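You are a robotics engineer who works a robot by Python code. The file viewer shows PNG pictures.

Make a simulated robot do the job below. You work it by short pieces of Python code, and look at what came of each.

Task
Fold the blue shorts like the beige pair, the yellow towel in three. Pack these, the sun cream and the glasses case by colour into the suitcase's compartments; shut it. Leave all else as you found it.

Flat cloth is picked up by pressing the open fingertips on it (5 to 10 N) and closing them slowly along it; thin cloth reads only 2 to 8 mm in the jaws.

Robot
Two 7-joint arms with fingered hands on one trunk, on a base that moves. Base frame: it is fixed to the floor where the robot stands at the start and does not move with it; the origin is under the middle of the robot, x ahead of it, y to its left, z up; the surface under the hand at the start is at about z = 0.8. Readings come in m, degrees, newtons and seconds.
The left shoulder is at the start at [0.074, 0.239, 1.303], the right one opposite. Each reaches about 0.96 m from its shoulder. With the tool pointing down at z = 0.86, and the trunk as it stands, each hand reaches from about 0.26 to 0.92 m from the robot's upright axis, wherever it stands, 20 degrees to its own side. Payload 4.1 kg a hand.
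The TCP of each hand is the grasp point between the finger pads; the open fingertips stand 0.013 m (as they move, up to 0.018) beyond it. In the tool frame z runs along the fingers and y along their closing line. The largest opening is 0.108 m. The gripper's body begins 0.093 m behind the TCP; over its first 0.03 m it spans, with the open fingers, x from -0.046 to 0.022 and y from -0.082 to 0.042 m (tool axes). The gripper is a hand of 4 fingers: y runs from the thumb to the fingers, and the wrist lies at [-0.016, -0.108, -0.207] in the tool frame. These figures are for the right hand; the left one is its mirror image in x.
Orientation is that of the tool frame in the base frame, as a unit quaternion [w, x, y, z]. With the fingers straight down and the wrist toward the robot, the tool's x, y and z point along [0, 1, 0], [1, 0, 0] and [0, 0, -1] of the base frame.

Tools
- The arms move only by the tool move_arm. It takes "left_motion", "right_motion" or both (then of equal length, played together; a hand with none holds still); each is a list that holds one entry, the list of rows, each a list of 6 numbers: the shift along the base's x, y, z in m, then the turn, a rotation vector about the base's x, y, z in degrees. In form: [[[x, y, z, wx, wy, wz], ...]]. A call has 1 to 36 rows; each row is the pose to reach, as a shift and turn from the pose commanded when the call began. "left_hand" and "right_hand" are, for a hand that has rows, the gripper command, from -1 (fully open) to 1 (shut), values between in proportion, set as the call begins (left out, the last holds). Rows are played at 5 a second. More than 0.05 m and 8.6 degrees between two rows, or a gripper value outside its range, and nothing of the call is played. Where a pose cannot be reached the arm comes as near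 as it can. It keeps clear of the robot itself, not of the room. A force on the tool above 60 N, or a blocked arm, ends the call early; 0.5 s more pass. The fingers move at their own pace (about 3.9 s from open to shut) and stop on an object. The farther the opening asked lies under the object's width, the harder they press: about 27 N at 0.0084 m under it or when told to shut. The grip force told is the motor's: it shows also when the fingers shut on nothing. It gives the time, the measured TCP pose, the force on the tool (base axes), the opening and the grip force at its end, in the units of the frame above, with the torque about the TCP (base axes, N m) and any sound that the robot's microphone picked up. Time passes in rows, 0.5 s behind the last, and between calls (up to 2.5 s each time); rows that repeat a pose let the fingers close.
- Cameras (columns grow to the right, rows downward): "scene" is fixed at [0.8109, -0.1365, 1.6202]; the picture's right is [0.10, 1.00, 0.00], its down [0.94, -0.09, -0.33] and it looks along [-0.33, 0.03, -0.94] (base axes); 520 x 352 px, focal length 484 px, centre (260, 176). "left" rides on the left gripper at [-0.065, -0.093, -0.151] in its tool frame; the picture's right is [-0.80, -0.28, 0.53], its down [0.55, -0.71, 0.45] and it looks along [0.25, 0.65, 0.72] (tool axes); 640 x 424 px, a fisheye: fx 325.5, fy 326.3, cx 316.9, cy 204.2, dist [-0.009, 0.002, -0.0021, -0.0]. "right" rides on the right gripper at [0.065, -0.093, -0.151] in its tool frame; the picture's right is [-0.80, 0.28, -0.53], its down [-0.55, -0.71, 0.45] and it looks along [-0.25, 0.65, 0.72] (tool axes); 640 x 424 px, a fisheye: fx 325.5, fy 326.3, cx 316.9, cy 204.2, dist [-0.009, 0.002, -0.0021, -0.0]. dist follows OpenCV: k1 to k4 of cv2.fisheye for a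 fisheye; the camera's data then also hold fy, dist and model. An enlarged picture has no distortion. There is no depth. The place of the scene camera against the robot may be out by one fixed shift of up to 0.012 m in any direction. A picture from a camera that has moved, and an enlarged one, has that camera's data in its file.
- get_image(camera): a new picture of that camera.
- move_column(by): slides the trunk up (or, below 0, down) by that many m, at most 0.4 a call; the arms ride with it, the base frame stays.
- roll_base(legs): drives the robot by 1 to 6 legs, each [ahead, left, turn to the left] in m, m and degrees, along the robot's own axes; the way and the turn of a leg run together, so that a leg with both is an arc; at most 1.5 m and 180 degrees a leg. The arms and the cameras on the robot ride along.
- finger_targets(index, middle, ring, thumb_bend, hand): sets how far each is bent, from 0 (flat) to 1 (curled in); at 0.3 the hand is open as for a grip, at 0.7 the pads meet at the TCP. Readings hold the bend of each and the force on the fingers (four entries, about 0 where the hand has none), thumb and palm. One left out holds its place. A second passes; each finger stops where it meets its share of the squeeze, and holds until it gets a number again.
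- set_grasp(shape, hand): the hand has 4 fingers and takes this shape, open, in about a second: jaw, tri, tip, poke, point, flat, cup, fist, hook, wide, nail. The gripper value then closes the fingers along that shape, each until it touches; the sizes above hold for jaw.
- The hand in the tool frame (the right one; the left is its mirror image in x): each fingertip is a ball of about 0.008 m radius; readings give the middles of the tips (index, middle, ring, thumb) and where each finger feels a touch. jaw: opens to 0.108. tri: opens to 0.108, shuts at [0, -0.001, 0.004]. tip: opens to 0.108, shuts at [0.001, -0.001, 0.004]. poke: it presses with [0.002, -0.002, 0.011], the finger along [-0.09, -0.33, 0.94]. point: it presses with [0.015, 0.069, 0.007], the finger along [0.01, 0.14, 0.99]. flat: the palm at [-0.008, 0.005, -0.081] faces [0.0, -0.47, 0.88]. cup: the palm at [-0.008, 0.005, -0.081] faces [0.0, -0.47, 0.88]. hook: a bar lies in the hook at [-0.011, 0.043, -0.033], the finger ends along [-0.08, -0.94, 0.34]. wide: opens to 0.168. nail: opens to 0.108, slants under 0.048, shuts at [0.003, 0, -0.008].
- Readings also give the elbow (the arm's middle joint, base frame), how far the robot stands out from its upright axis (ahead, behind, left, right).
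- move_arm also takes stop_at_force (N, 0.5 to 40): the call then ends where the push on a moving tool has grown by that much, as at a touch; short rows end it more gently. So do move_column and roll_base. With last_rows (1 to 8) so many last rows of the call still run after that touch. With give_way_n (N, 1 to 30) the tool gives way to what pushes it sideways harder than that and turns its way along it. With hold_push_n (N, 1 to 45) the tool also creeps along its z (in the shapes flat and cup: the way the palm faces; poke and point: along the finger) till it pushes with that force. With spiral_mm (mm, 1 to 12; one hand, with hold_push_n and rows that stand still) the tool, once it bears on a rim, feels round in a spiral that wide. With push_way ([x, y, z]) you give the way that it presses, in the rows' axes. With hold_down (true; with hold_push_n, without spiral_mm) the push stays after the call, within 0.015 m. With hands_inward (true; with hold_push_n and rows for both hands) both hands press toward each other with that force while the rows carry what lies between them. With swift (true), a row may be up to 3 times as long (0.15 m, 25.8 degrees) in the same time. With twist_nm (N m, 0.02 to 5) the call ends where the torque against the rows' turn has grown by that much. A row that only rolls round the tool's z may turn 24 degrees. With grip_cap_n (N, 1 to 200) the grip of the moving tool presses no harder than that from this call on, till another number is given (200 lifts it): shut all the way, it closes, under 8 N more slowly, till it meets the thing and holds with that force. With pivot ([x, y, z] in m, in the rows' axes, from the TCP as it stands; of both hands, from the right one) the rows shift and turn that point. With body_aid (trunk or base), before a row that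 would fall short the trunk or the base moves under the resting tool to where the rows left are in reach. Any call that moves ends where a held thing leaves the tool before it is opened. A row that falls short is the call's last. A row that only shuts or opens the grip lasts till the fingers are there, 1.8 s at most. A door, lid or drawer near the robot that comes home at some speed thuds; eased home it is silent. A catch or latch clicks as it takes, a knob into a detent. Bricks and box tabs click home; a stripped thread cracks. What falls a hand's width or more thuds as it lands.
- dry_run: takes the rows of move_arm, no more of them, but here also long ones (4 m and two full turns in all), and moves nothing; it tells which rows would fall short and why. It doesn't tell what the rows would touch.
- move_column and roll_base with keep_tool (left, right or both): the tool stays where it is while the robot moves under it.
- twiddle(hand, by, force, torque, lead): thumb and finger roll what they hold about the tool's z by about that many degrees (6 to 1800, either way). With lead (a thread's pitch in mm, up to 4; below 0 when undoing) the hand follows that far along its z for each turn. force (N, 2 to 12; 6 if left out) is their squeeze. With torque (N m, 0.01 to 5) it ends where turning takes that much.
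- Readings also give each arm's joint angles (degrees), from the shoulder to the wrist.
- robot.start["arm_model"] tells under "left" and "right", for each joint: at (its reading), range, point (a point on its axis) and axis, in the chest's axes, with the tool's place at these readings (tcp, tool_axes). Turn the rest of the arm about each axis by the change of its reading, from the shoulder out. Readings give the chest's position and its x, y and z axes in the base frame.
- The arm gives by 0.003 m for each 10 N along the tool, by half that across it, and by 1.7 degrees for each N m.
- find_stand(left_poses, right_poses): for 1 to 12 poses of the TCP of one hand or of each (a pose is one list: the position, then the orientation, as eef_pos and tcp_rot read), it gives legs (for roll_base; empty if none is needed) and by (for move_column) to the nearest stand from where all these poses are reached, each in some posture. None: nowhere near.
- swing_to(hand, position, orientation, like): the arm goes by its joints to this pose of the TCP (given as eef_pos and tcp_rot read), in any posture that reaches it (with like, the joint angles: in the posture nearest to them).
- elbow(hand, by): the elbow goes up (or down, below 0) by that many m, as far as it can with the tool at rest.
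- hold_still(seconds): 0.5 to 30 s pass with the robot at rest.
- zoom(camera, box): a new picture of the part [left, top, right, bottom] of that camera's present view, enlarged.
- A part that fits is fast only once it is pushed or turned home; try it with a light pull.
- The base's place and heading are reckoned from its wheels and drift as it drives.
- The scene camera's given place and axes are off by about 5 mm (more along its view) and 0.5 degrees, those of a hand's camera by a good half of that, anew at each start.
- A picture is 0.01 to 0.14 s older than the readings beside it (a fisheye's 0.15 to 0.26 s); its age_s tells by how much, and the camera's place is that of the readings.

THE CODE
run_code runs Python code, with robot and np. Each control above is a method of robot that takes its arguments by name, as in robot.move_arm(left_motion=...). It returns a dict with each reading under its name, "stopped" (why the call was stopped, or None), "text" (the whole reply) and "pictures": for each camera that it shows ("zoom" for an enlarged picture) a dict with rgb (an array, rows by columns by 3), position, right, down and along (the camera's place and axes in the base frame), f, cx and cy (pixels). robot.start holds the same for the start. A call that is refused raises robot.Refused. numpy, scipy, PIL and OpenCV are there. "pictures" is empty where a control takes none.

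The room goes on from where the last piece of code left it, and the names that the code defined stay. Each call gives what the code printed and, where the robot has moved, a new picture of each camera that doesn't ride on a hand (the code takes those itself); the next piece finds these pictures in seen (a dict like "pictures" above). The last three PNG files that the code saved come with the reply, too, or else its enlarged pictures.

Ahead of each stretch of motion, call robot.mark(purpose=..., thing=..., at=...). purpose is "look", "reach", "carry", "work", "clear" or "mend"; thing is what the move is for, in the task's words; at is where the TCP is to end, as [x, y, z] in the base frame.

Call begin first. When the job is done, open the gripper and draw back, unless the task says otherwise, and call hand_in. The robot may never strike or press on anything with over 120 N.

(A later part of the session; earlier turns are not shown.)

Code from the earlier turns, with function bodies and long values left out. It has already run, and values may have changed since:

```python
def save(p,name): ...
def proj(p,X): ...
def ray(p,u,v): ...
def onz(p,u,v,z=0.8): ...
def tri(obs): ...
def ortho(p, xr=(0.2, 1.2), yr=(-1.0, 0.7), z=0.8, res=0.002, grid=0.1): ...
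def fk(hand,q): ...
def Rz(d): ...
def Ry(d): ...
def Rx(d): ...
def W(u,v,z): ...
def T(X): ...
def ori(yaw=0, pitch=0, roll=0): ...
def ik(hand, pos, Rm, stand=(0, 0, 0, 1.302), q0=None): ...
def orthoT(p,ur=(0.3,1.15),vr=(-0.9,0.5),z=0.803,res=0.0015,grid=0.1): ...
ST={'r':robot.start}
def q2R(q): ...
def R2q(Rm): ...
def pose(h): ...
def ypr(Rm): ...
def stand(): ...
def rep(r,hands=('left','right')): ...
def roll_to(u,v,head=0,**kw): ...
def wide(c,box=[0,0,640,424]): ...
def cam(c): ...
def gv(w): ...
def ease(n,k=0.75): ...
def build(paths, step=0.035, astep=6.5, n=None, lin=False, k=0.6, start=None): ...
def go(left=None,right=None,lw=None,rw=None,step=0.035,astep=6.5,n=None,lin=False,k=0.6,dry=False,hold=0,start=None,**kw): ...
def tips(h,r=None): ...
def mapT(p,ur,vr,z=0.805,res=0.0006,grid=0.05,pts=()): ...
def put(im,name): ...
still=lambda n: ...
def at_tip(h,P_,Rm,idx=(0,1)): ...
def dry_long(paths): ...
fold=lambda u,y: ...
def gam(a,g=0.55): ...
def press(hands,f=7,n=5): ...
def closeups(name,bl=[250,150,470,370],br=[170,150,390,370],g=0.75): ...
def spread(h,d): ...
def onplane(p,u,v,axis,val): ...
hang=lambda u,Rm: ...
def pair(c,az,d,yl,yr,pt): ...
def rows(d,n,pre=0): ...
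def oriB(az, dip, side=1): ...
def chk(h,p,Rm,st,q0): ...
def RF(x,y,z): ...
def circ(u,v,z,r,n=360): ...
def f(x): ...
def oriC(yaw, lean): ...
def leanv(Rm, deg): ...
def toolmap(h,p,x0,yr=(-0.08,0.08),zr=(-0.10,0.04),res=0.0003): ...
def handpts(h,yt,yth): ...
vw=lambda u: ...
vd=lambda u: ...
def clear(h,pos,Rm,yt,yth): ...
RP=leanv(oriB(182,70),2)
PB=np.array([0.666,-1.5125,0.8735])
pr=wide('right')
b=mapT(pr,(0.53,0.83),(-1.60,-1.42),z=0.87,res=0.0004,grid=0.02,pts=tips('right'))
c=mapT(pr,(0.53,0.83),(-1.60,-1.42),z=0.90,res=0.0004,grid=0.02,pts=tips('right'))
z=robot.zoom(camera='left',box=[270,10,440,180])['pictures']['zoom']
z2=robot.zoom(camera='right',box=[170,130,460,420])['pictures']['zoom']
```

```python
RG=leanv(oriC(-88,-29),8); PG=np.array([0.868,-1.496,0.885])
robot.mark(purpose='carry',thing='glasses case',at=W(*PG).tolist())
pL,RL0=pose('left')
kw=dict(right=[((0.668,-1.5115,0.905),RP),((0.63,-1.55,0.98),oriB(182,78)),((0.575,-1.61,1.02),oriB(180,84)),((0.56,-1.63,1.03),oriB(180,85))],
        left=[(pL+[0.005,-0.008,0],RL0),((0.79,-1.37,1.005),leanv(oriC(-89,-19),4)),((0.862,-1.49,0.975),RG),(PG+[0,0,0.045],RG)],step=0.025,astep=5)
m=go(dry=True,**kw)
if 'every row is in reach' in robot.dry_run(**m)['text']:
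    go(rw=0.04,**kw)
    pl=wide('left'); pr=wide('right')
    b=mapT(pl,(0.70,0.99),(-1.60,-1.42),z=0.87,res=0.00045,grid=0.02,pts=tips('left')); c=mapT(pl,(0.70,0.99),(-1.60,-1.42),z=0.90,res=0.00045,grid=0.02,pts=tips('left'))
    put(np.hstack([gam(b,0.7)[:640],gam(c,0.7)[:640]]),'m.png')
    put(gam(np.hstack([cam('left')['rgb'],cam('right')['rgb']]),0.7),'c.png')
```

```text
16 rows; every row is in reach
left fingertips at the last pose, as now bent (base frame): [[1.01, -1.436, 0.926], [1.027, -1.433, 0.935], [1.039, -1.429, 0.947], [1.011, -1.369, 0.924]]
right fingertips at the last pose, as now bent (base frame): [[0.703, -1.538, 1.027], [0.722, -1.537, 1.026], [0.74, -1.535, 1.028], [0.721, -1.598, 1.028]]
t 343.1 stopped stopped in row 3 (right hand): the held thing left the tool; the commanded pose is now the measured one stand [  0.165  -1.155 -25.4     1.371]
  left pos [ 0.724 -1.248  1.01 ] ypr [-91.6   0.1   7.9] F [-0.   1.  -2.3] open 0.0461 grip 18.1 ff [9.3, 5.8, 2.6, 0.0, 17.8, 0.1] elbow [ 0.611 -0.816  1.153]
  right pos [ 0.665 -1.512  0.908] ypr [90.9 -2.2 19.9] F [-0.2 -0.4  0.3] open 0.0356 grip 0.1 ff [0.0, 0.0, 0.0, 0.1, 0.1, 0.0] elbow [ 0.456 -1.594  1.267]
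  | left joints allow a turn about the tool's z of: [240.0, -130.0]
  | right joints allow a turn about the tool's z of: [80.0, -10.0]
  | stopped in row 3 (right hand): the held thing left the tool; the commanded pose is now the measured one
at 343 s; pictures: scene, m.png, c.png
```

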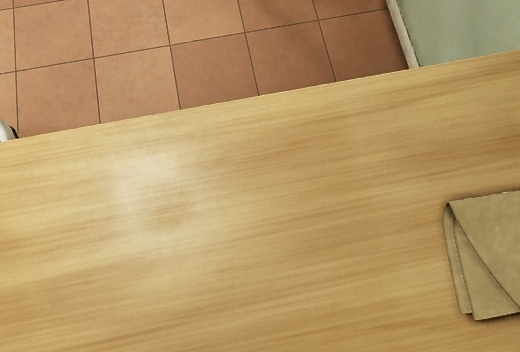

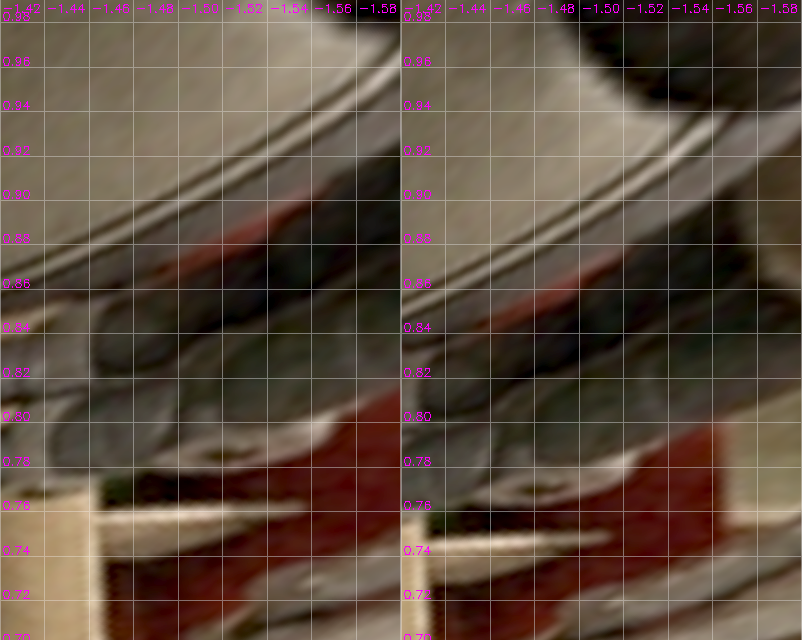

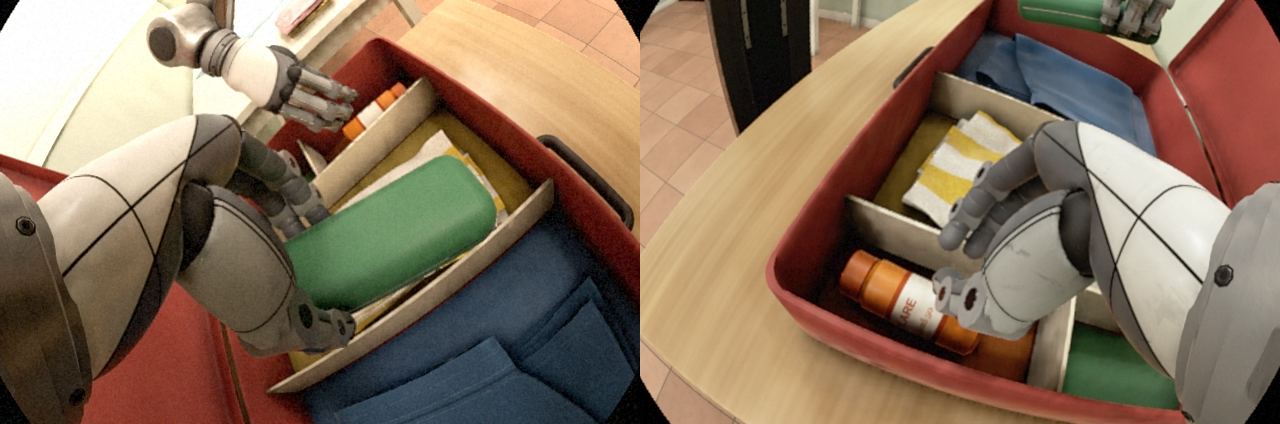

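```python
kw=dict(right=[((0.63,-1.55,0.98),oriB(182,78)),((0.575,-1.61,1.02),oriB(180,84)),((0.56,-1.63,1.03),oriB(180,85))],
        left=[((0.79,-1.37,1.005),leanv(oriC(-89,-19),4)),((0.862,-1.49,0.975),RG),(PG+[0,0,0.045],RG)],step=0.025,astep=5)
m=go(dry=True,**kw)
if 'every row is in reach' in robot.dry_run(**m)['text']:
    go(**kw)
    pl=wide('left'); pr=wide('right')
    b=mapT(pl,(0.70,0.99),(-1.60,-1.42),z=0.87,res=0.00045,grid=0.02,pts=tips('left')); c=mapT(pl,(0.70,0.99),(-1.60,-1.42),z=0.90,res=0.00045,grid=0.02,pts=tips('left'))
    put(np.hstack([gam(b,0.7)[:640],gam(c,0.7)[:640]]),'m.png')
    put(gam(np.hstack([cam('left')['rgb'],cam('right')['rgb']]),0.7),'c.png')
```

```text
15 rows; every row is in reach
left fingertips at the last pose, as now bent (base frame): [[1.011, -1.435, 0.926], [1.027, -1.432, 0.935], [1.039, -1.428, 0.947], [1.011, -1.368, 0.924]]
right fingertips at the last pose, as now bent (base frame): [[0.706, -1.54, 1.027], [0.724, -1.538, 1.025], [0.742, -1.535, 1.027], [0.722, -1.592, 1.027]]
t 347.3 stopped None stand [  0.165  -1.155 -25.4     1.372]
  left pos [ 0.868 -1.496  0.93 ] ypr [-83.8   8.7  28.3] F [-0.3  1.  -2. ] open 0.0463 grip 17.8 ff [9.2, 5.6, 2.8, 0.0, 17.6, 0.1] elbow [ 0.611 -1.064  1.12 ]
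  right pos [ 0.558 -1.629  1.03 ] ypr [90.2  0.   5. ] F [-0.  -0.5  0.5] open 0.0383 grip 0.0 ff [0.1, 0.0, 0.0, 0.0, 0.0, 0.0] elbow [ 0.302 -1.753  1.412]
  | left joints allow a turn about the tool's z of: [70.0, -50.0]
  | right joints allow a turn about the tool's z of: [80.0, -320.0]
at 347 s; pictures: scene, m.png, c.png
```

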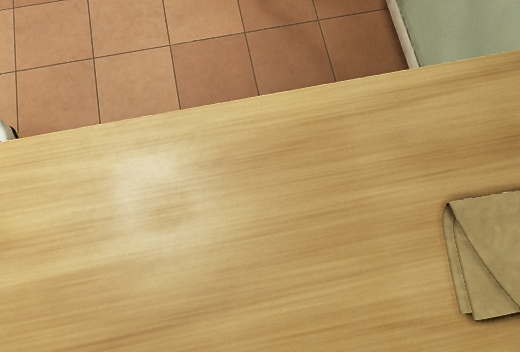

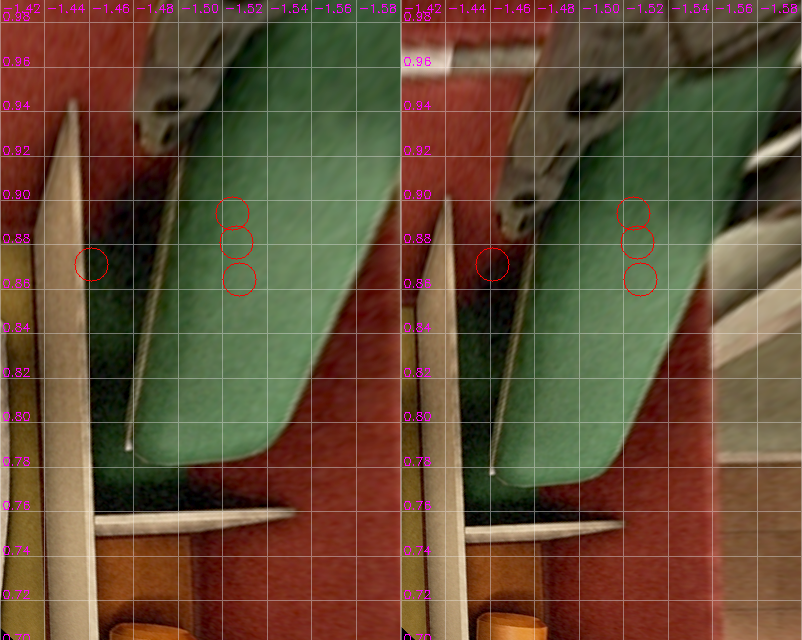

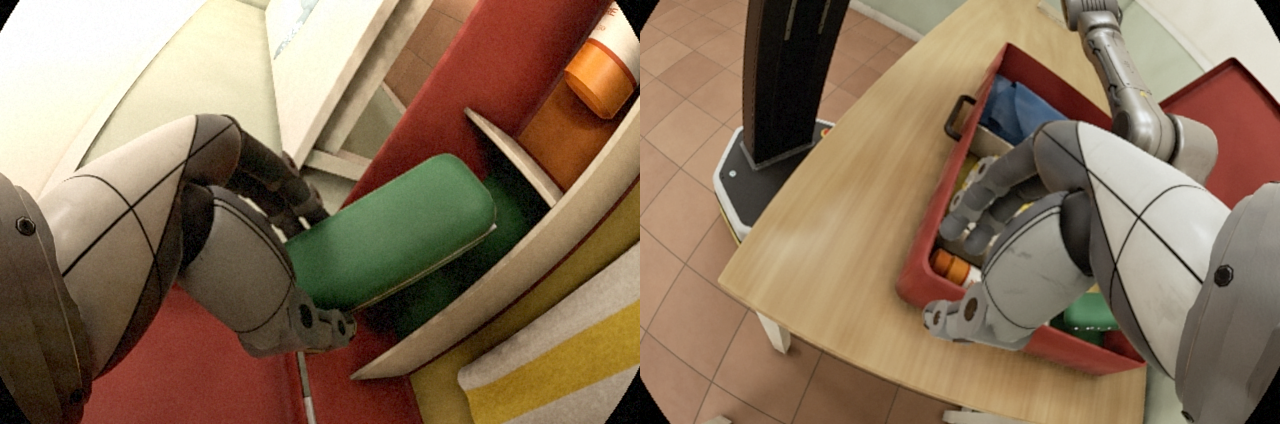

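```python
go(left=[((0.863,-1.494,0.915),RG),((0.863,-1.494,0.874),RG)],step=0.006,k=0.3,stop_at_force=5)
print(tips('left'))
z=robot.zoom(camera='left',box=[230,80,570,420])['pictures']['zoom']; z2=robot.zoom(camera='right',box=[380,250,520,390])['pictures']['zoom']
put(gam(np.hstack([z['rgb'],z2['rgb']]),0.65),'m.png')
```

```text
t 350.4 stopped stopped in row 11 (left hand): the force on the tool changed by as much as was asked; the commanded pose now lies on the row's line, as far along as the tool got stand [  0.165  -1.155 -25.4     1.371]
  left pos [ 0.863 -1.495  0.879] ypr [-83.4   9.2  28.5] F [-0.2  1.6 -0.1] open 0.047 grip 18.2 ff [9.6, 5.5, 2.5, 0.0, 18.6, 0.1] elbow [ 0.592 -1.075  1.105]
  | left joints allow a turn about the tool's z of: [60.0, -30.0]
  | stopped in row 11 (left hand): the force on the tool changed by as much as was asked; the commanded pose now lies on the row's line, as far along as the tool got
[[ 0.858 -1.526  0.876]
 [ 0.874 -1.525  0.884]
 [ 0.889 -1.523  0.897]
 [ 0.866 -1.46   0.873]]
at 350 s; pictures: scene, m.png
```

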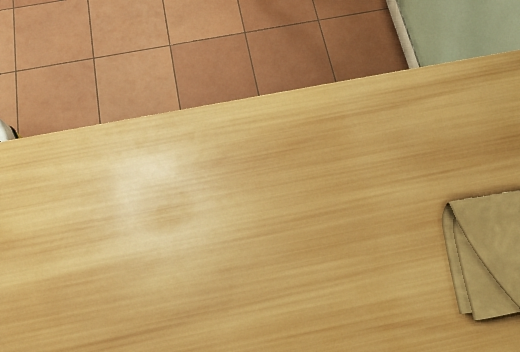

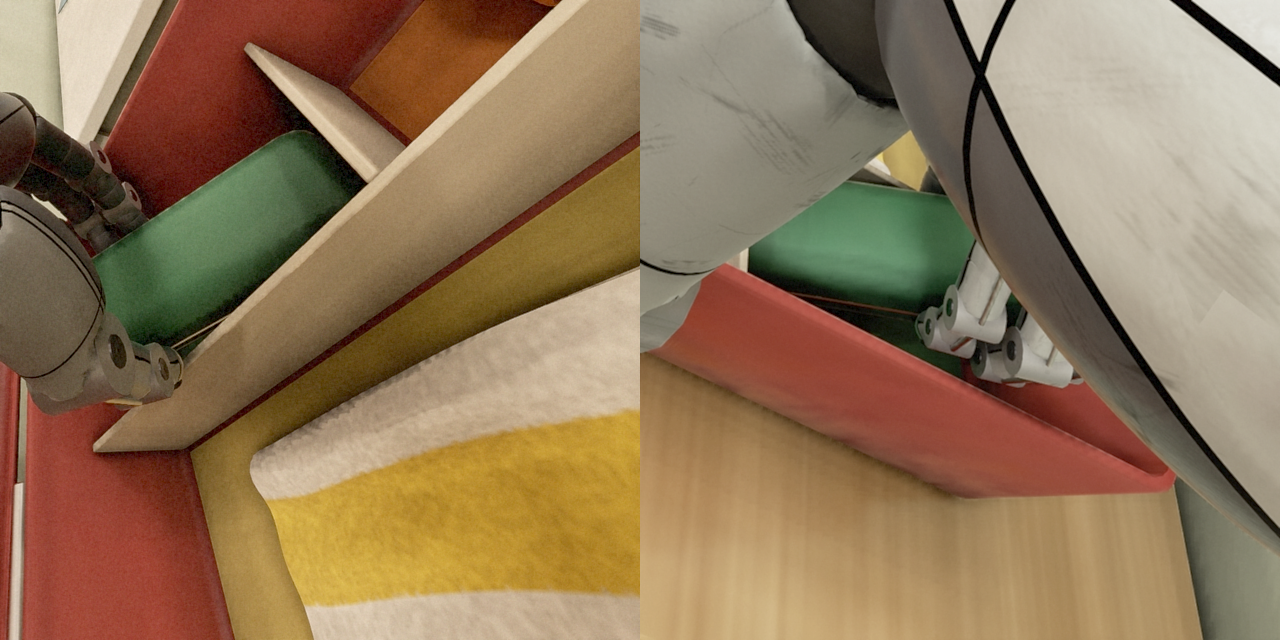

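```python
robot.mark(purpose='clear',thing='glasses case',at=W(0.863,-1.495,0.882).tolist())
rep(robot.move_arm(left_motion=[[[0,0,0.002,0,0,0],[0,0,0.003,0,0,0],[0,0,0.003,0,0,0]]],left_hand=gv(0.057)),['left'])
z=robot.zoom(camera='left',box=[230,80,570,420])['pictures']['zoom']; z2=robot.zoom(camera='right',box=[380,250,520,390])['pictures']['zoom']
put(gam(np.hstack([z['rgb'],z2['rgb']]),0.65),'m.png')
```

```text
t 351.6 stopped None stand [  0.165  -1.155 -25.4     1.372]
  left pos [ 0.863 -1.495  0.882] ypr [-83.3   9.4  28.7] F [ 0.4  0.5 -1.2] open 0.0578 grip 0.1 ff [0.0, 0.0, 0.0, 0.0, 0.0, 0.0] elbow [ 0.592 -1.073  1.105]
  | left joints allow a turn about the tool's z of: [60.0, -30.0]
at 352 s; pictures: scene, m.png
```

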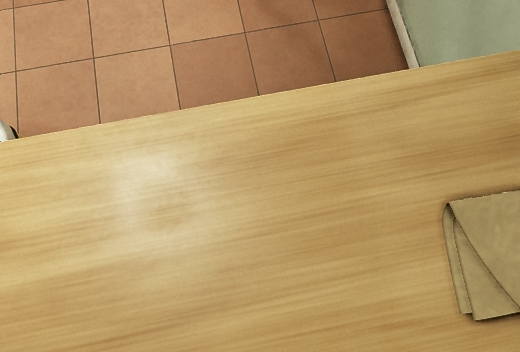

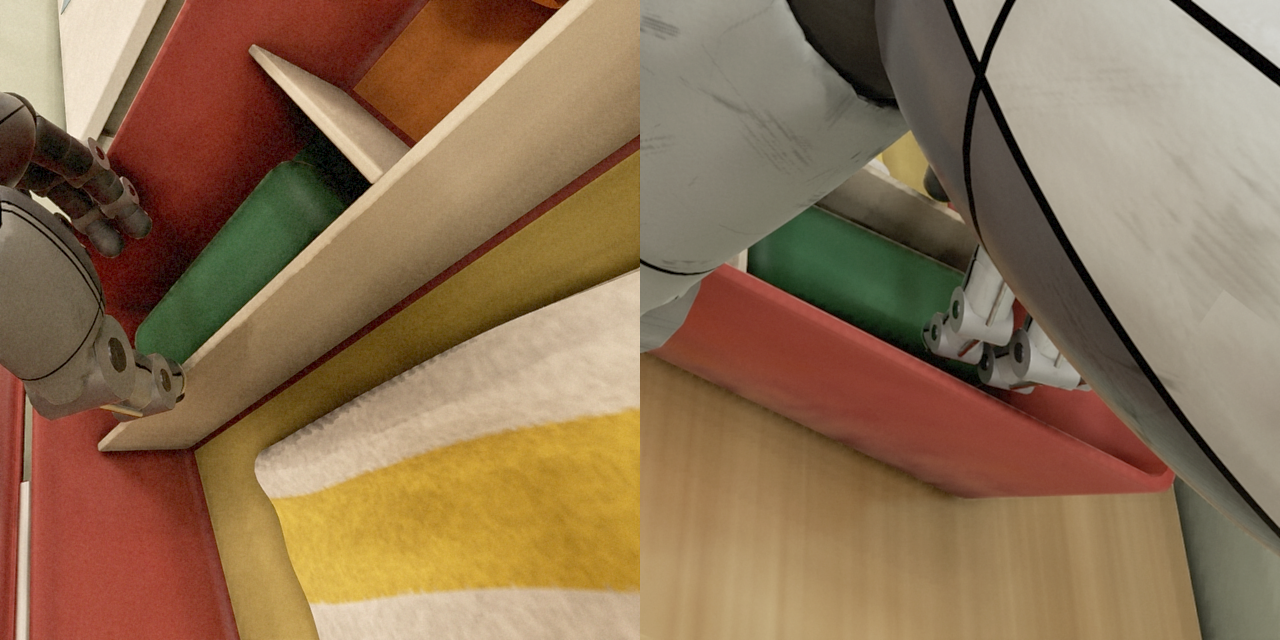

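```python
robot.mark(purpose='reach',thing='suitcase lid',at=W(0.85,-1.22,1.30).tolist())
kw=dict(left=[((0.861,-1.492,0.93),RG),((0.82,-1.44,1.04),leanv(oriC(-72,-34),4)),((0.80,-1.32,1.19),ori(-36,40,18)),((0.84,-1.25,1.30),ori(-15,55,4))],
        right=[((0.553,-1.634,1.03),oriB(180,85)),((0.53,-1.65,1.03),oriB(178,86)),((0.49,-1.665,1.03),oriB(174,88)),((0.46,-1.67,1.03),oriB(170,90))],step=0.03,astep=6)
m=go(dry=True,**kw)
r=ST['r']; qL=np.array(r['left_joint angles']); qR=np.array(r['right_joint angles']); st=stand()
q=qL
for p,Rm in kw['left']: q=chk('left',p,Rm,st,q)
```

```text
21 rows; every row is in reach
left fingertips at the last pose, as now bent (base frame): [[0.981, -1.175, 1.325], [0.985, -1.157, 1.327], [0.985, -1.138, 1.331], [0.941, -1.15, 1.265]]
right fingertips at the last pose, as now bent (base frame): [[0.617, -1.588, 1.026], [0.636, -1.589, 1.026], [0.654, -1.59, 1.029], [0.624, -1.644, 1.027]]
   left [ 0.861 -1.492  0.93 ] err 0.0 0.0 q [ 44.  14. -51.  69.  22. -38. -10.] margin 37 1 elbow [ 0.61 -1.06  1.12] wrist [ 0.77 -1.36  1.1 ]
   left [ 0.82 -1.44  1.04] err 0.0 0.0 q [ 41.  15. -46.  94.   4. -72.   5.] margin 38 1 elbow [ 0.6  -1.05  1.1 ] wrist [ 0.69 -1.36  1.22]
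   left [ 0.8  -1.32  1.19] err 0.0 0.0 q [ 24.  15. -31. 124. -18. -71.  19.] margin 20 3 elbow [ 0.53 -0.98  1.04] wrist [ 0.62 -1.2   1.28]
   left [ 0.84 -1.25  1.3 ] err 0.0 0.0 q [ 27.  10. -20. 126. -34. -71.  29.] margin 18 3 elbow [ 0.53 -1.02  1.05] wrist [ 0.62 -1.18  1.33]
at 352 s; pictures: scene
```

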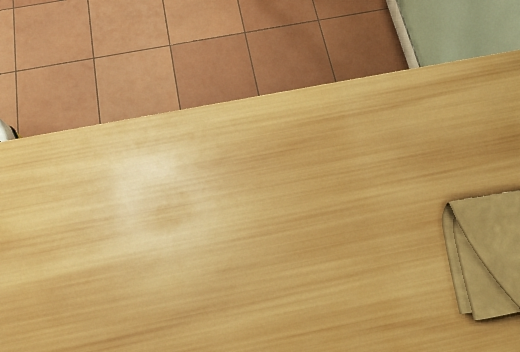

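```python
go(**kw)
put(gam(np.hstack([cam('left')['rgb'],cam('right')['rgb']]),0.8),'c.png')
```

```text
t 356.3 stopped None stand [  0.165  -1.155 -25.4     1.371]
  left pos [ 0.84 -1.25  1.3 ] ypr [-15.4  54.9   4. ] F [ 0.1  0.9 -2.3] open 0.058 grip 0.1 ff [0.1, 0.0, 0.0, 0.0, 0.0, 0.0] elbow [ 0.549 -0.998  1.055]
  right pos [ 0.46 -1.67  1.03] ypr [80.1 -0.   0.1] F [ 0.8 -0.3  0.9] open 0.0383 grip 0.1 ff [0.0, 0.0, 0.1, 0.0, 0.0, 0.0] elbow [ 0.18  -1.783  1.431]
  | left joints allow a turn about the tool's z of: [320.0, -50.0]
  | right joints allow a turn about the tool's z of: [180.0, -300.0]
at 356 s; pictures: scene, c.png
```

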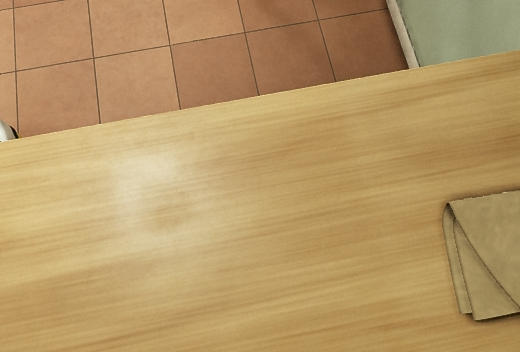

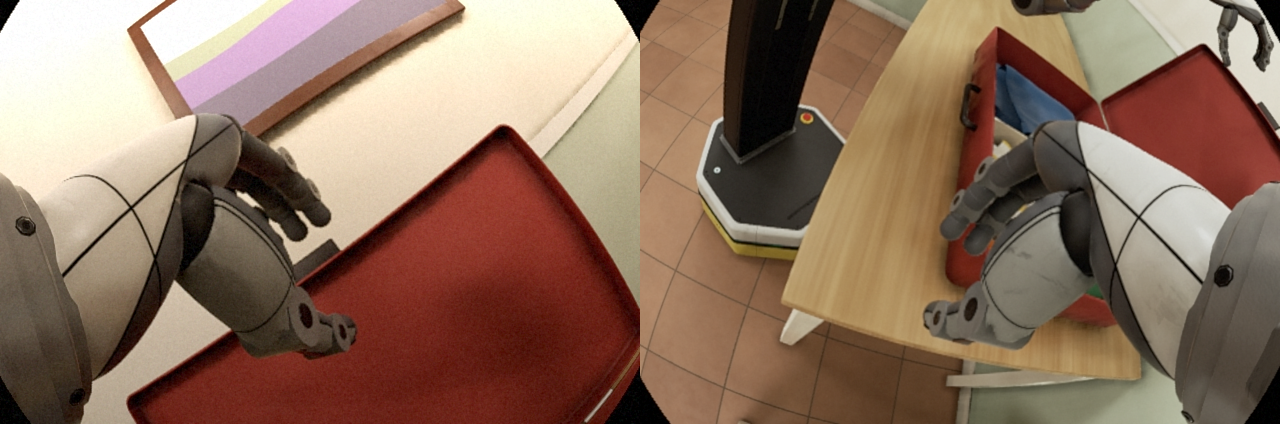

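```python
Z={}
Z['lt']=robot.zoom(camera='left',box=[270,200,380,310])['pictures']['zoom']
Z['rt']=robot.zoom(camera='right',box=[540,35,640,135])['pictures']['zoom']
Z['lc']=robot.zoom(camera='left',box=[450,95,560,205])['pictures']['zoom']
Z['ll']=robot.zoom(camera='left',box=[100,314,210,424])['pictures']['zoom']
Z['rh']=robot.zoom(camera='right',box=[410,50,520,160])['pictures']['zoom']
Z['lh']=robot.zoom(camera='left',box=[530,314,640,424])['pictures']['zoom']
put(gam(np.hstack([Z['lt']['rgb'],Z['rt']['rgb']]),0.6),'a.png')
put(gam(np.hstack([Z['lc']['rgb'],Z['ll']['rgb']]),0.6),'b.png')
put(gam(np.hstack([Z['rh']['rgb'],Z['lh']['rgb']]),0.6),'c.png')
CL,CR=cam('left'),cam('right'); print(T(CL['position']),T(CR['position']))
```

```text
[ 0.651 -1.266  1.305] [ 0.382 -1.75   1.183]
at 356 s; pictures: a.png, b.png, c.png
```

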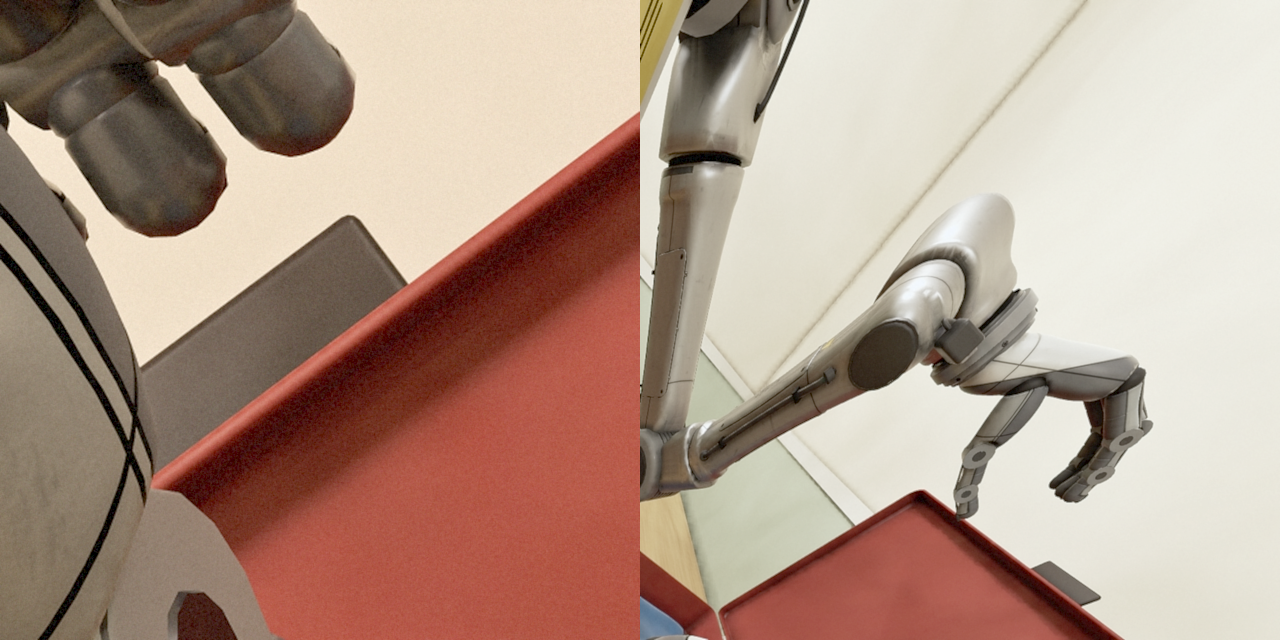

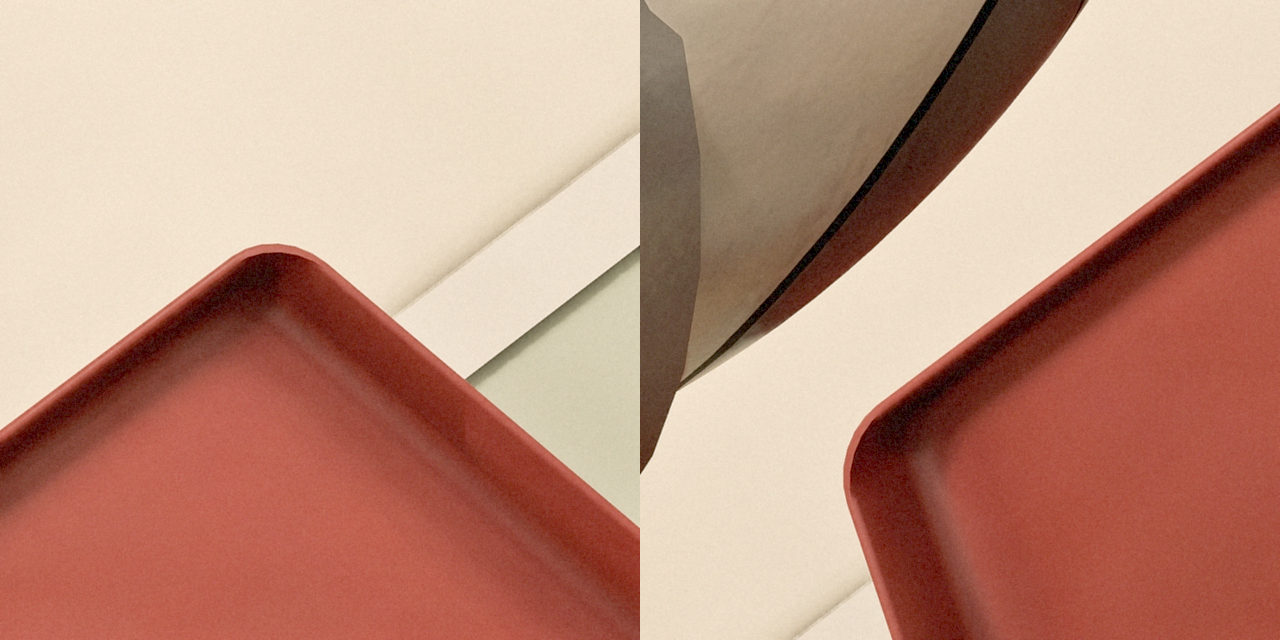

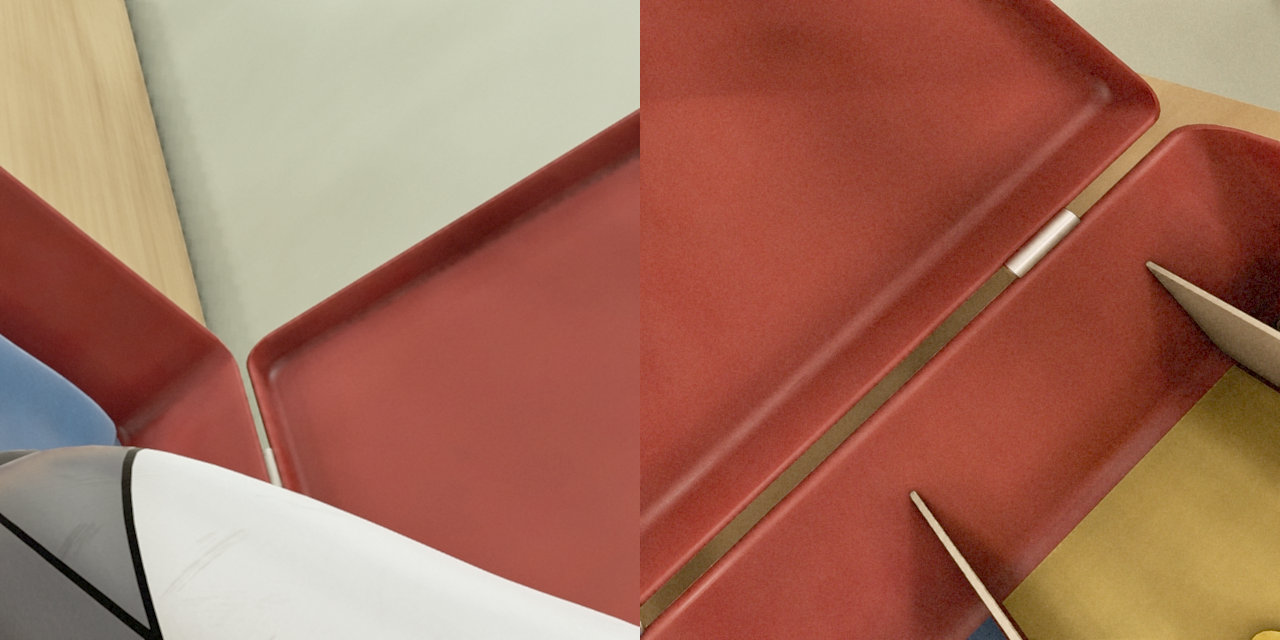

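```python
Z['rt2']=Z['rt']
def t3(n,obs):
    X,res=tri(obs); print(n,T(X).round(4),res); return T(X)
tabR=t3('tab outer right',[(Z['lt'],350,215),(Z['rt'],461,598)])
tabR0=t3('tab root right',[(Z['lt'],408,285),(Z['rt'],442,606)])
cl_=t3('lid left corner',[(Z['ll'],212,440),(Z['rt'],279,490)])
print('tab left by plane',onplane(Z['rt'],411,561,2,tabR[2]),onplane(Z['rt'],391,570,2,tabR0[2]))
for zz in (0.895,0.90,0.905):
    print(zz,'hinge R',T(onz(Z['lh'],402,243,zz)).round(3),'hinge L',T(onz(Z['rh'],272,466,zz)).round(3))
print('right corner',onplane(Z['lc'],275,245,2,cl_[2]),[onplane(Z['lc'],275,245,0,uu).round(3) for uu in (1.02,1.035,1.05)])
print('inner corner L',[onplane(Z['ll'],285,465,1,vv).round(3) for vv in (-0.895,-0.905)],'inner corner R',[onplane(Z['lc'],268,315,1,vv).round(3) for vv in (-1.535,-1.545)])
print('edge at tab',[onplane(Z['lt'],330,338,0,uu).round(3) for uu in (1.01,1.02,1.03)])
```

```text
tab outer right [ 1.047 -1.264  1.317] [0.001 0.001]
tab root right [ 1.043 -1.266  1.299] [0.004 0.004]
lid left corner [ 1.019 -0.885  1.294] [0.003 0.003]
tab left by plane [ 1.03  -1.188  1.317] [ 1.029 -1.187  1.299]
0.895 hinge R [ 0.961 -1.417  0.895] hinge L [ 0.967 -0.992  0.895]
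0.9 hinge R [ 0.957 -1.415  0.9  ] hinge L [ 0.957 -1.006  0.9  ]
0.905 hinge R [ 0.953 -1.413  0.905] hinge L [ 0.947 -1.019  0.905]
right corner [ 0.958 -1.491  1.294] [array([ 1.02 , -1.537,  1.291]), array([ 1.035, -1.548,  1.291]), array([ 1.05 , -1.559,  1.29 ])]
inner corner L [array([ 1.024, -0.895,  1.269]), array([ 1.014, -0.905,  1.27 ])] inner corner R [array([ 1.042, -1.535,  1.273]), array([ 1.057, -1.545,  1.272])]
edge at tab [array([ 1.01 , -1.247,  1.298]), array([ 1.02 , -1.246,  1.297]), array([ 1.03 , -1.246,  1.297])]
at 356 s; pictures: none, as the robot has not moved
```

```python
print('table far edge',T(onz(CR,500,377,0.801)).round(3),T(onz(Z['rh'],200,315,0.801)).round(3),T(onz(Z['rh'],128,0,0.801)).round(3),T(onz(Z['lh'],600,100,0.801)).round(3))
print('frame on wall u=1.09',onplane(CL,262,135,0,1.09).round(3),onplane(CL,464,10,0,1.09).round(3))
HG=np.array([0.954,-1.224,0.90]); EU=np.array([np.cos(np.radians(2)),np.sin(np.radians(2)),0]); EZ=np.array([0,0,1.])
def lidpt(phi,r,n):
    a=np.radians(phi); return HG+r*(-np.cos(a)*EU+np.sin(a)*EZ)+n*(np.sin(a)*EU+np.cos(a)*EZ)
def lidpose(phi,pitch,yaw,r,n,ref='mid'):
    Rm=ori(yaw,pitch,0); off={'mid':[0.002,0,0.0035],'thumb':[0.003,-0.028,0.0033],'finger':[0.001,0.028,0.004]}[ref]
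    return lidpt(phi,r,n)-Rm@np.array(off),Rm
ARC=[lidpose(100.5,25,2,0.395,0.040,'finger'),lidpose(85,27,2,0.394,0.036,'finger'),lidpose(72,31,0,0.384,0.012),lidpose(60,35,-3,0.388,-0.015,'thumb'),lidpose(40,43,-10,0.392,-0.013,'thumb'),lidpose(25,49,-16,0.395,-0.011,'thumb'),lidpose(12,54,-20,0.397,-0.009,'thumb'),lidpose(0,57,-20,0.418,-0.012,'thumb')]
r=ST['r']; qL=np.array(r['left_joint angles']); st=stand(); q=qL; print(qL)
for p,Rm in ARC: q=chk('left',p,Rm,st,q)
dry_long({'left':[(ARC[0][0]+[-0.01,0,0.07],ARC[0][1])]+ARC})
```

```text
table far edge [ 1.12  -1.651  0.801] [ 1.096 -0.564  0.801] [1.096 0.17  0.801] [ 1.025 -1.655  0.801]
frame on wall u=1.09 [ 1.09  -1.273  1.495] [ 1.09  -1.699  1.489]
[ 27.7  14.2 -22.7 127.5 -32.6 -73.   33.2]
   left [ 1.038 -1.222  1.273] err 0.0 0.0 q [ 53.  17.  -7.  85. -15. -86.  38.] margin 29 5 elbow [ 0.66 -1.07  1.18] wrist [ 0.85 -1.21  1.41]
   left [ 0.929 -1.226  1.286] err 0.0 0.0 q [  47.   12.  -11.  106.  -22. -100.   35.] margin 15 5 elbow [ 0.63 -1.07  1.14] wrist [ 0.74 -1.22  1.42]
   left [ 0.845 -1.23   1.272] err 0.0 0.0 q [  39.    9.  -19.  120.  -30. -105.   35.] margin 10 5 elbow [ 0.59 -1.07  1.1 ] wrist [ 0.65 -1.21  1.39]
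   left [ 0.768 -1.235  1.247] err 0.0 0.0 q [  31.    8.  -30.  130.  -39. -106.   36.] margin 9 5 elbow [ 0.54 -1.05  1.06] wrist [ 0.56 -1.21  1.35]
   left [ 0.663 -1.241  1.164] err 0.0 0.0 q [ 12.  14. -52. 136. -56. -93.  51.] margin 8 3 elbow [ 0.45 -0.95  1.01] wrist [ 0.45 -1.19  1.24]
   left [ 0.606 -1.244  1.08 ] err 0.0 0.0 q [  2.  25. -65. 128. -71. -82.  74.] margin 16 3 elbow [ 0.41 -0.86  1.01] wrist [ 0.39 -1.17  1.13]
   left [ 0.576 -1.245  0.998] err 0.0 0.0 q [  0.  30. -72. 114. -82. -79.  95.] margin 30 3 elbow [ 0.41 -0.82  1.02] wrist [ 0.36 -1.15  1.03]
   left [ 0.547 -1.246  0.913] err 0.0 0.0 q [ -1.  27. -76.  96. -91. -82. 111.] margin 33 5 elbow [ 0.4  -0.84  1.02] wrist [ 0.33 -1.15  0.94]
every row is in reach
at 356 s; pictures: scene
```

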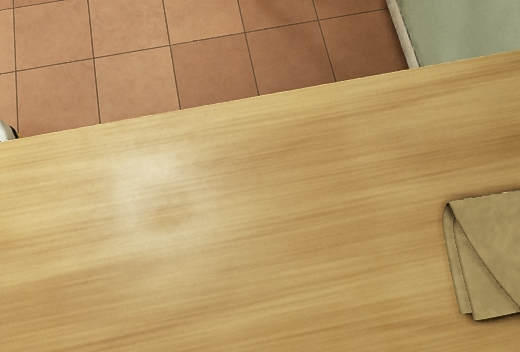

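```python
robot.mark(purpose='reach',thing='suitcase lid',at=W(*ARC[0][0]).tolist())
A0=lidpose(100.5,25,2,0.445,0.030,'finger'); print(A0[0])
go(left=[((0.94,-1.235,1.342),ori(-5,38,1)),((1.005,-1.224,1.343),ori(1,28,0)),A0],lw=0.044,step=0.025,astep=5)
print(tips('left'))
Z['n']=robot.zoom(camera='left',box=[220,130,470,380])['pictures']['zoom']
Z['rt']=robot.zoom(camera='right',box=[580,70,640,130])['pictures']['zoom']
put(gam(np.hstack([Z['n']['rgb'],Z['rt']['rgb']]),0.6),'a.png')
put(gam(np.hstack([cam('left')['rgb'],cam('right')['rgb']]),0.8),'c.png')
```

```text
[ 1.038 -1.222  1.324]
t 359.4 stopped None stand [  0.165  -1.155 -25.4     1.371]
  left pos [ 1.038 -1.222  1.323] ypr [ 2.3 25.5  0.3] F [-0.2  1.2 -0.9] open 0.0427 grip 0.0 ff [0.1, 0.0, 0.1, 0.1, 0.1, 0.1] elbow [ 0.67  -1.083  1.209]
  | left joints allow a turn about the tool's z of: [140.0, -100.0]
[[ 1.067 -1.229  1.333]
 [ 1.068 -1.21   1.331]
 [ 1.066 -1.193  1.336]
 [ 1.012 -1.22   1.308]]
at 359 s; pictures: scene, a.png, c.png
```

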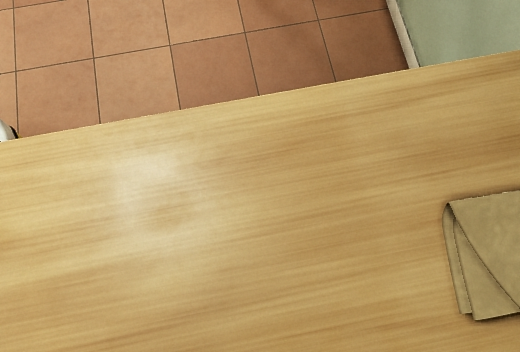

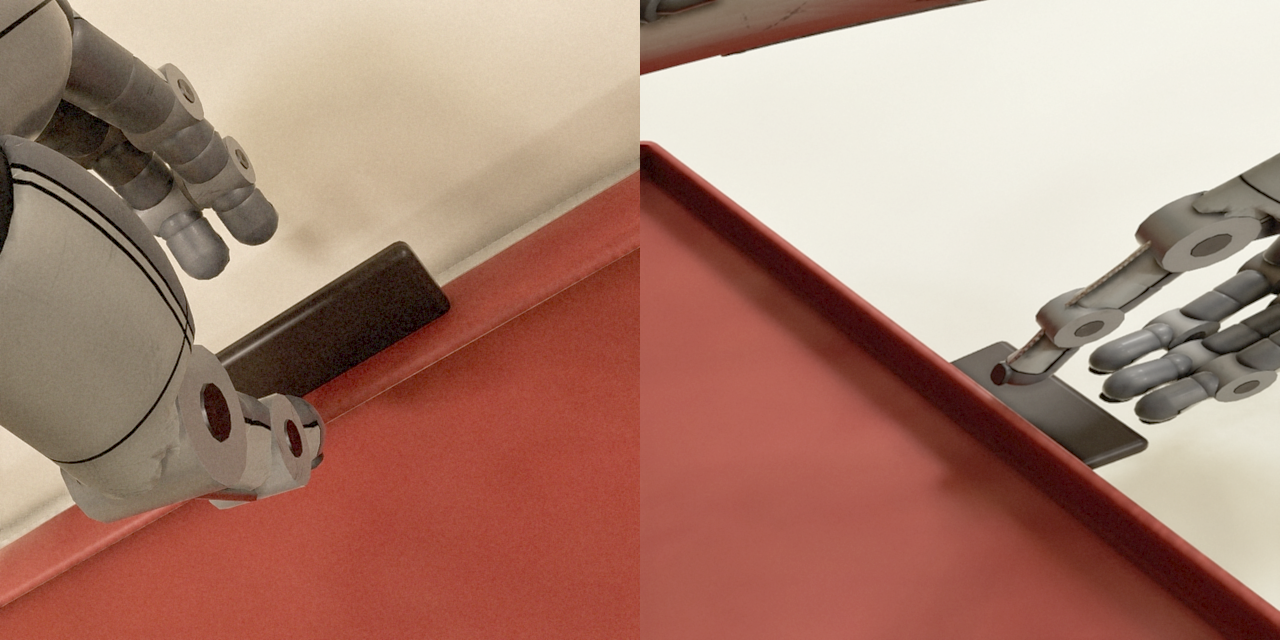

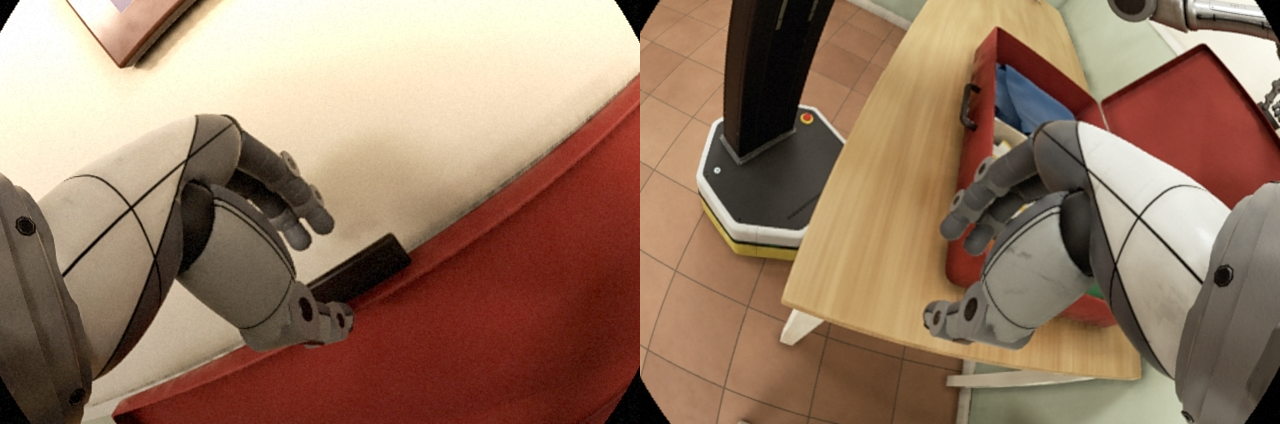

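```python
tb=t3('tab outer right',[(Z['lt'],350,215),(Z['n'],402,243)])
t3('with right cam',[(Z['rt'],507,443),(Z['n'],402,243)])
for n,px in [('tab root',(449,308)),('rim edge',(470,347)),('outer silhouette',(470,272))]:
    print(n,[onplane(Z['n'],*px,2,zz).round(4) for zz in (1.290,1.294,1.298)])
def lidc(X,phi=100.5):
    a=np.radians(phi); d=np.array(X)-HG; return round(float(d@(-np.cos(a)*EU+np.sin(a)*EZ)),4), round(float(d@(np.sin(a)*EU+np.cos(a)*EZ)),4)
print(lidc(tb),lidc(onplane(Z['n'],449,308,2,1.295)),lidc(onplane(Z['n'],470,347,2,1.296)),lidc(onplane(Z['n'],470,272,2,1.291)))
```

```text
tab outer right [ 1.042 -1.265  1.315] [0.001 0.001]
with right cam [ 1.04  -1.267  1.317] [0.001 0.001]
tab root [array([ 1.041, -1.266,  1.29 ]), array([ 1.036, -1.267,  1.294]), array([ 1.032, -1.268,  1.298])]
rim edge [array([ 1.025, -1.267,  1.29 ]), array([ 1.021, -1.268,  1.294]), array([ 1.016, -1.269,  1.298])]
outer silhouette [array([ 1.05 , -1.275,  1.29 ]), array([ 1.045, -1.276,  1.294]), array([ 1.04 , -1.276,  1.298])]
(0.4239, 0.0098) (0.4029, 0.0064) (0.4009, -0.0102) (0.4014, 0.0201)
at 359 s; pictures: none, as the robot has not moved
```

```python
def lidpose(phi,pitch,yaw,r,n,ref='mid'):
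    Rm=ori(yaw,pitch,0); off={'mid':[0.002,0,0.0035],'thumb':[0.003,-0.030,0.0033],'finger':[0.001,0.030,0.004]}[ref]
    return lidpt(phi,r,n)-Rm@np.array(off),Rm
seg1=[lidpose(99.3,25,2,0.415,0.045,'finger'),lidpose(99,25,2,0.394,0.044,'finger'),lidpose(96,25,2,0.391,0.040,'finger'),lidpose(90,25.5,2,0.391,0.040,'finger'),lidpose(83,27,1,0.391,0.040,'finger'),lidpose(76,30,0,0.390,0.041,'finger'),lidpose(68,33,-2,0.388,0.043,'finger')]
robot.mark(purpose='work',thing='suitcase lid',at=W(*seg1[-1][0]).tolist())
go(left=seg1,step=0.014,astep=4)
print(tips('left'))
Z['n']=robot.zoom(camera='left',box=[220,130,470,380])['pictures']['zoom']
Z['rt']=robot.zoom(camera='right',box=[500,0,640,140])['pictures']['zoom']
put(gam(np.hstack([Z['n']['rgb'],Z['rt']['rgb']]),0.6),'a.png')
put(gam(np.hstack([cam('left')['rgb'],cam('right')['rgb']]),0.8),'c.png')
```

```text
t 364.0 stopped None stand [  0.165  -1.155 -25.4     1.372]
  left pos [ 0.821 -1.228  1.263] ypr [-2.1 32.8 -0.5] F [1.8 0.9 0. ] open 0.0432 grip 0.1 ff [1.3, 0.2, 0.1, 0.0, 0.0, 0.0] elbow [ 0.573 -1.052  1.082]
  | left joints allow a turn about the tool's z of: [300.0, -60.0]
[[ 0.849 -1.238  1.275]
 [ 0.849 -1.219  1.277]
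 [ 0.847 -1.201  1.279]
 [ 0.797 -1.225  1.244]]
at 364 s; pictures: scene, a.png, c.png
```

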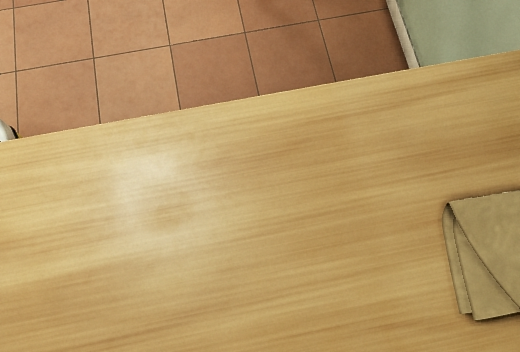

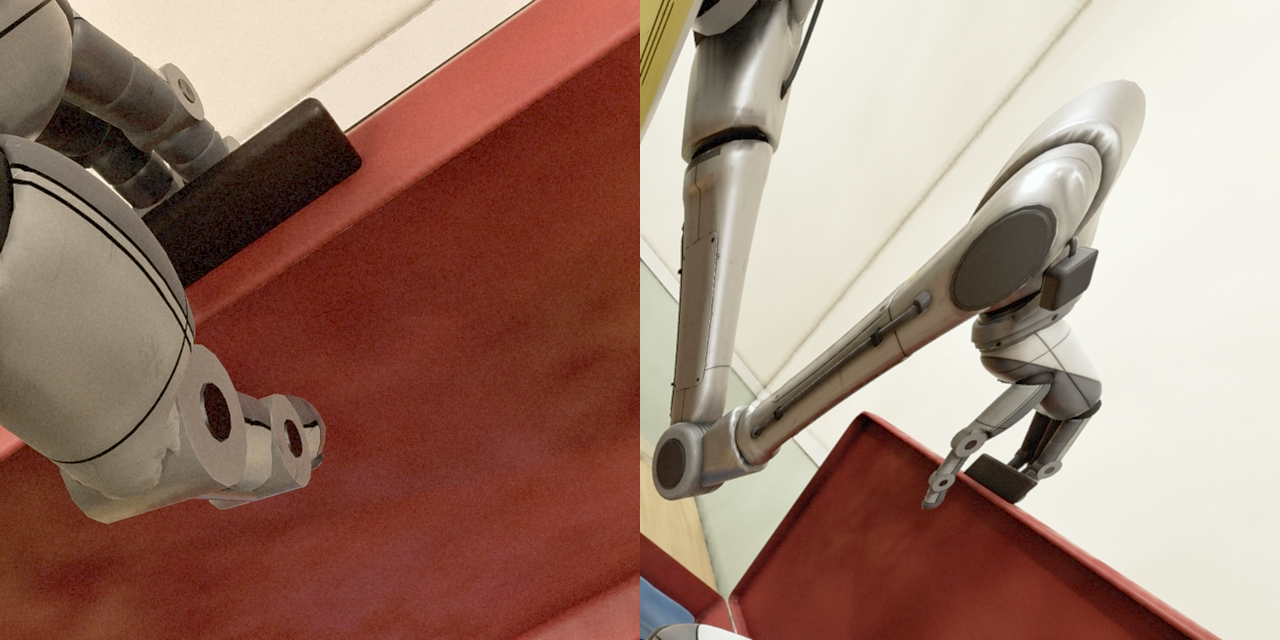

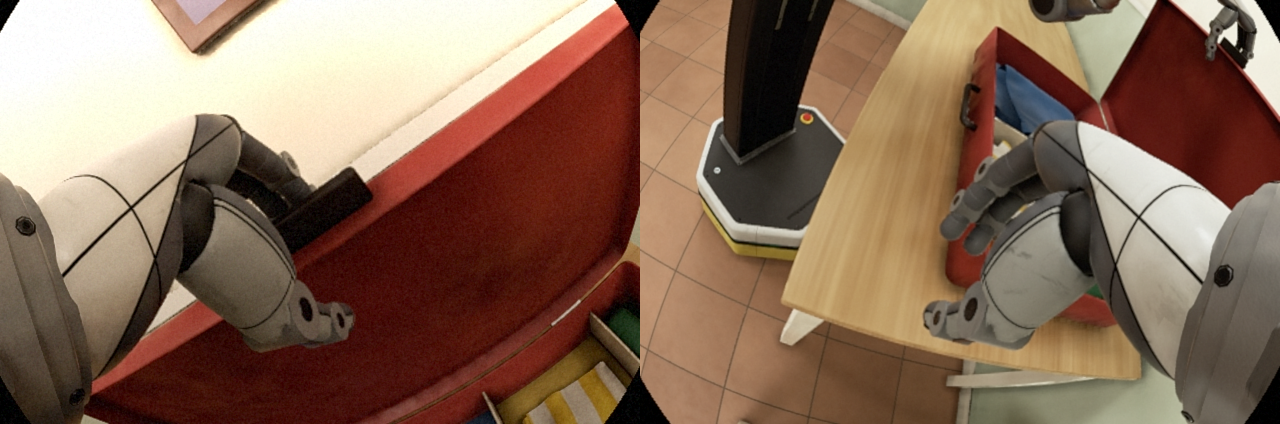

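```python
z=robot.zoom(camera='left',box=[470,260,640,424])['pictures']['zoom']
seg2=[lidpose(58,36,-4,0.389,-0.017,'thumb'),lidpose(49,39.5,-7,0.391,-0.016,'thumb'),lidpose(40,43,-10,0.393,-0.015,'thumb'),lidpose(31,47,-13,0.395,-0.013,'thumb'),lidpose(22,50,-16,0.397,-0.012,'thumb'),lidpose(14,53,-18,0.398,-0.011,'thumb')]
robot.mark(purpose='work',thing='suitcase lid',at=W(*seg2[-1][0]).tolist())
m=go(left=seg2,step=0.02,astep=4,dry=True)
if 'every row is in reach' in robot.dry_run(**m)['text']:
    go(left=seg2,step=0.02,astep=4)
    print(tips('left'))
    Z['n']=robot.zoom(camera='left',box=[220,130,470,380])['pictures']['zoom']
    Z['rt']=robot.zoom(camera='right',box=[300,0,440,140])['pictures']['zoom']
    put(gam(np.hstack([Z['n']['rgb'],Z['rt']['rgb']]),0.6),'a.png')
    put(gam(np.hstack([cam('left')['rgb'],cam('right')['rgb']]),0.8),'c.png')
put(gam(z['rgb'],0.55),'z.png')
```

```text
21 rows; every row is in reach
left fingertips at the last pose, as now bent (base frame): [[0.719, -1.195, 1.032], [0.723, -1.176, 1.033], [0.723, -1.158, 1.035], [0.685, -1.175, 0.985]]
t 368.7 stopped None stand [  0.165  -1.155 -25.4     1.372]
  left pos [ 0.578 -1.245  1.011] ypr [-17.9  52.8   0.4] F [-0.8  1.6 -1.3] open 0.045 grip 0.0 ff [0.0, 0.0, 0.1, 0.1, 0.8, 0.0] elbow [ 0.38  -0.827  1.018]
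  | left joints allow a turn about the tool's z of: [190.0, -80.0]
[[ 0.596 -1.259  1.032]
 [ 0.601 -1.241  1.031]
 [ 0.604 -1.225  1.035]
 [ 0.563 -1.237  0.984]]
at 369 s; pictures: scene, a.png, c.png, z.png
```

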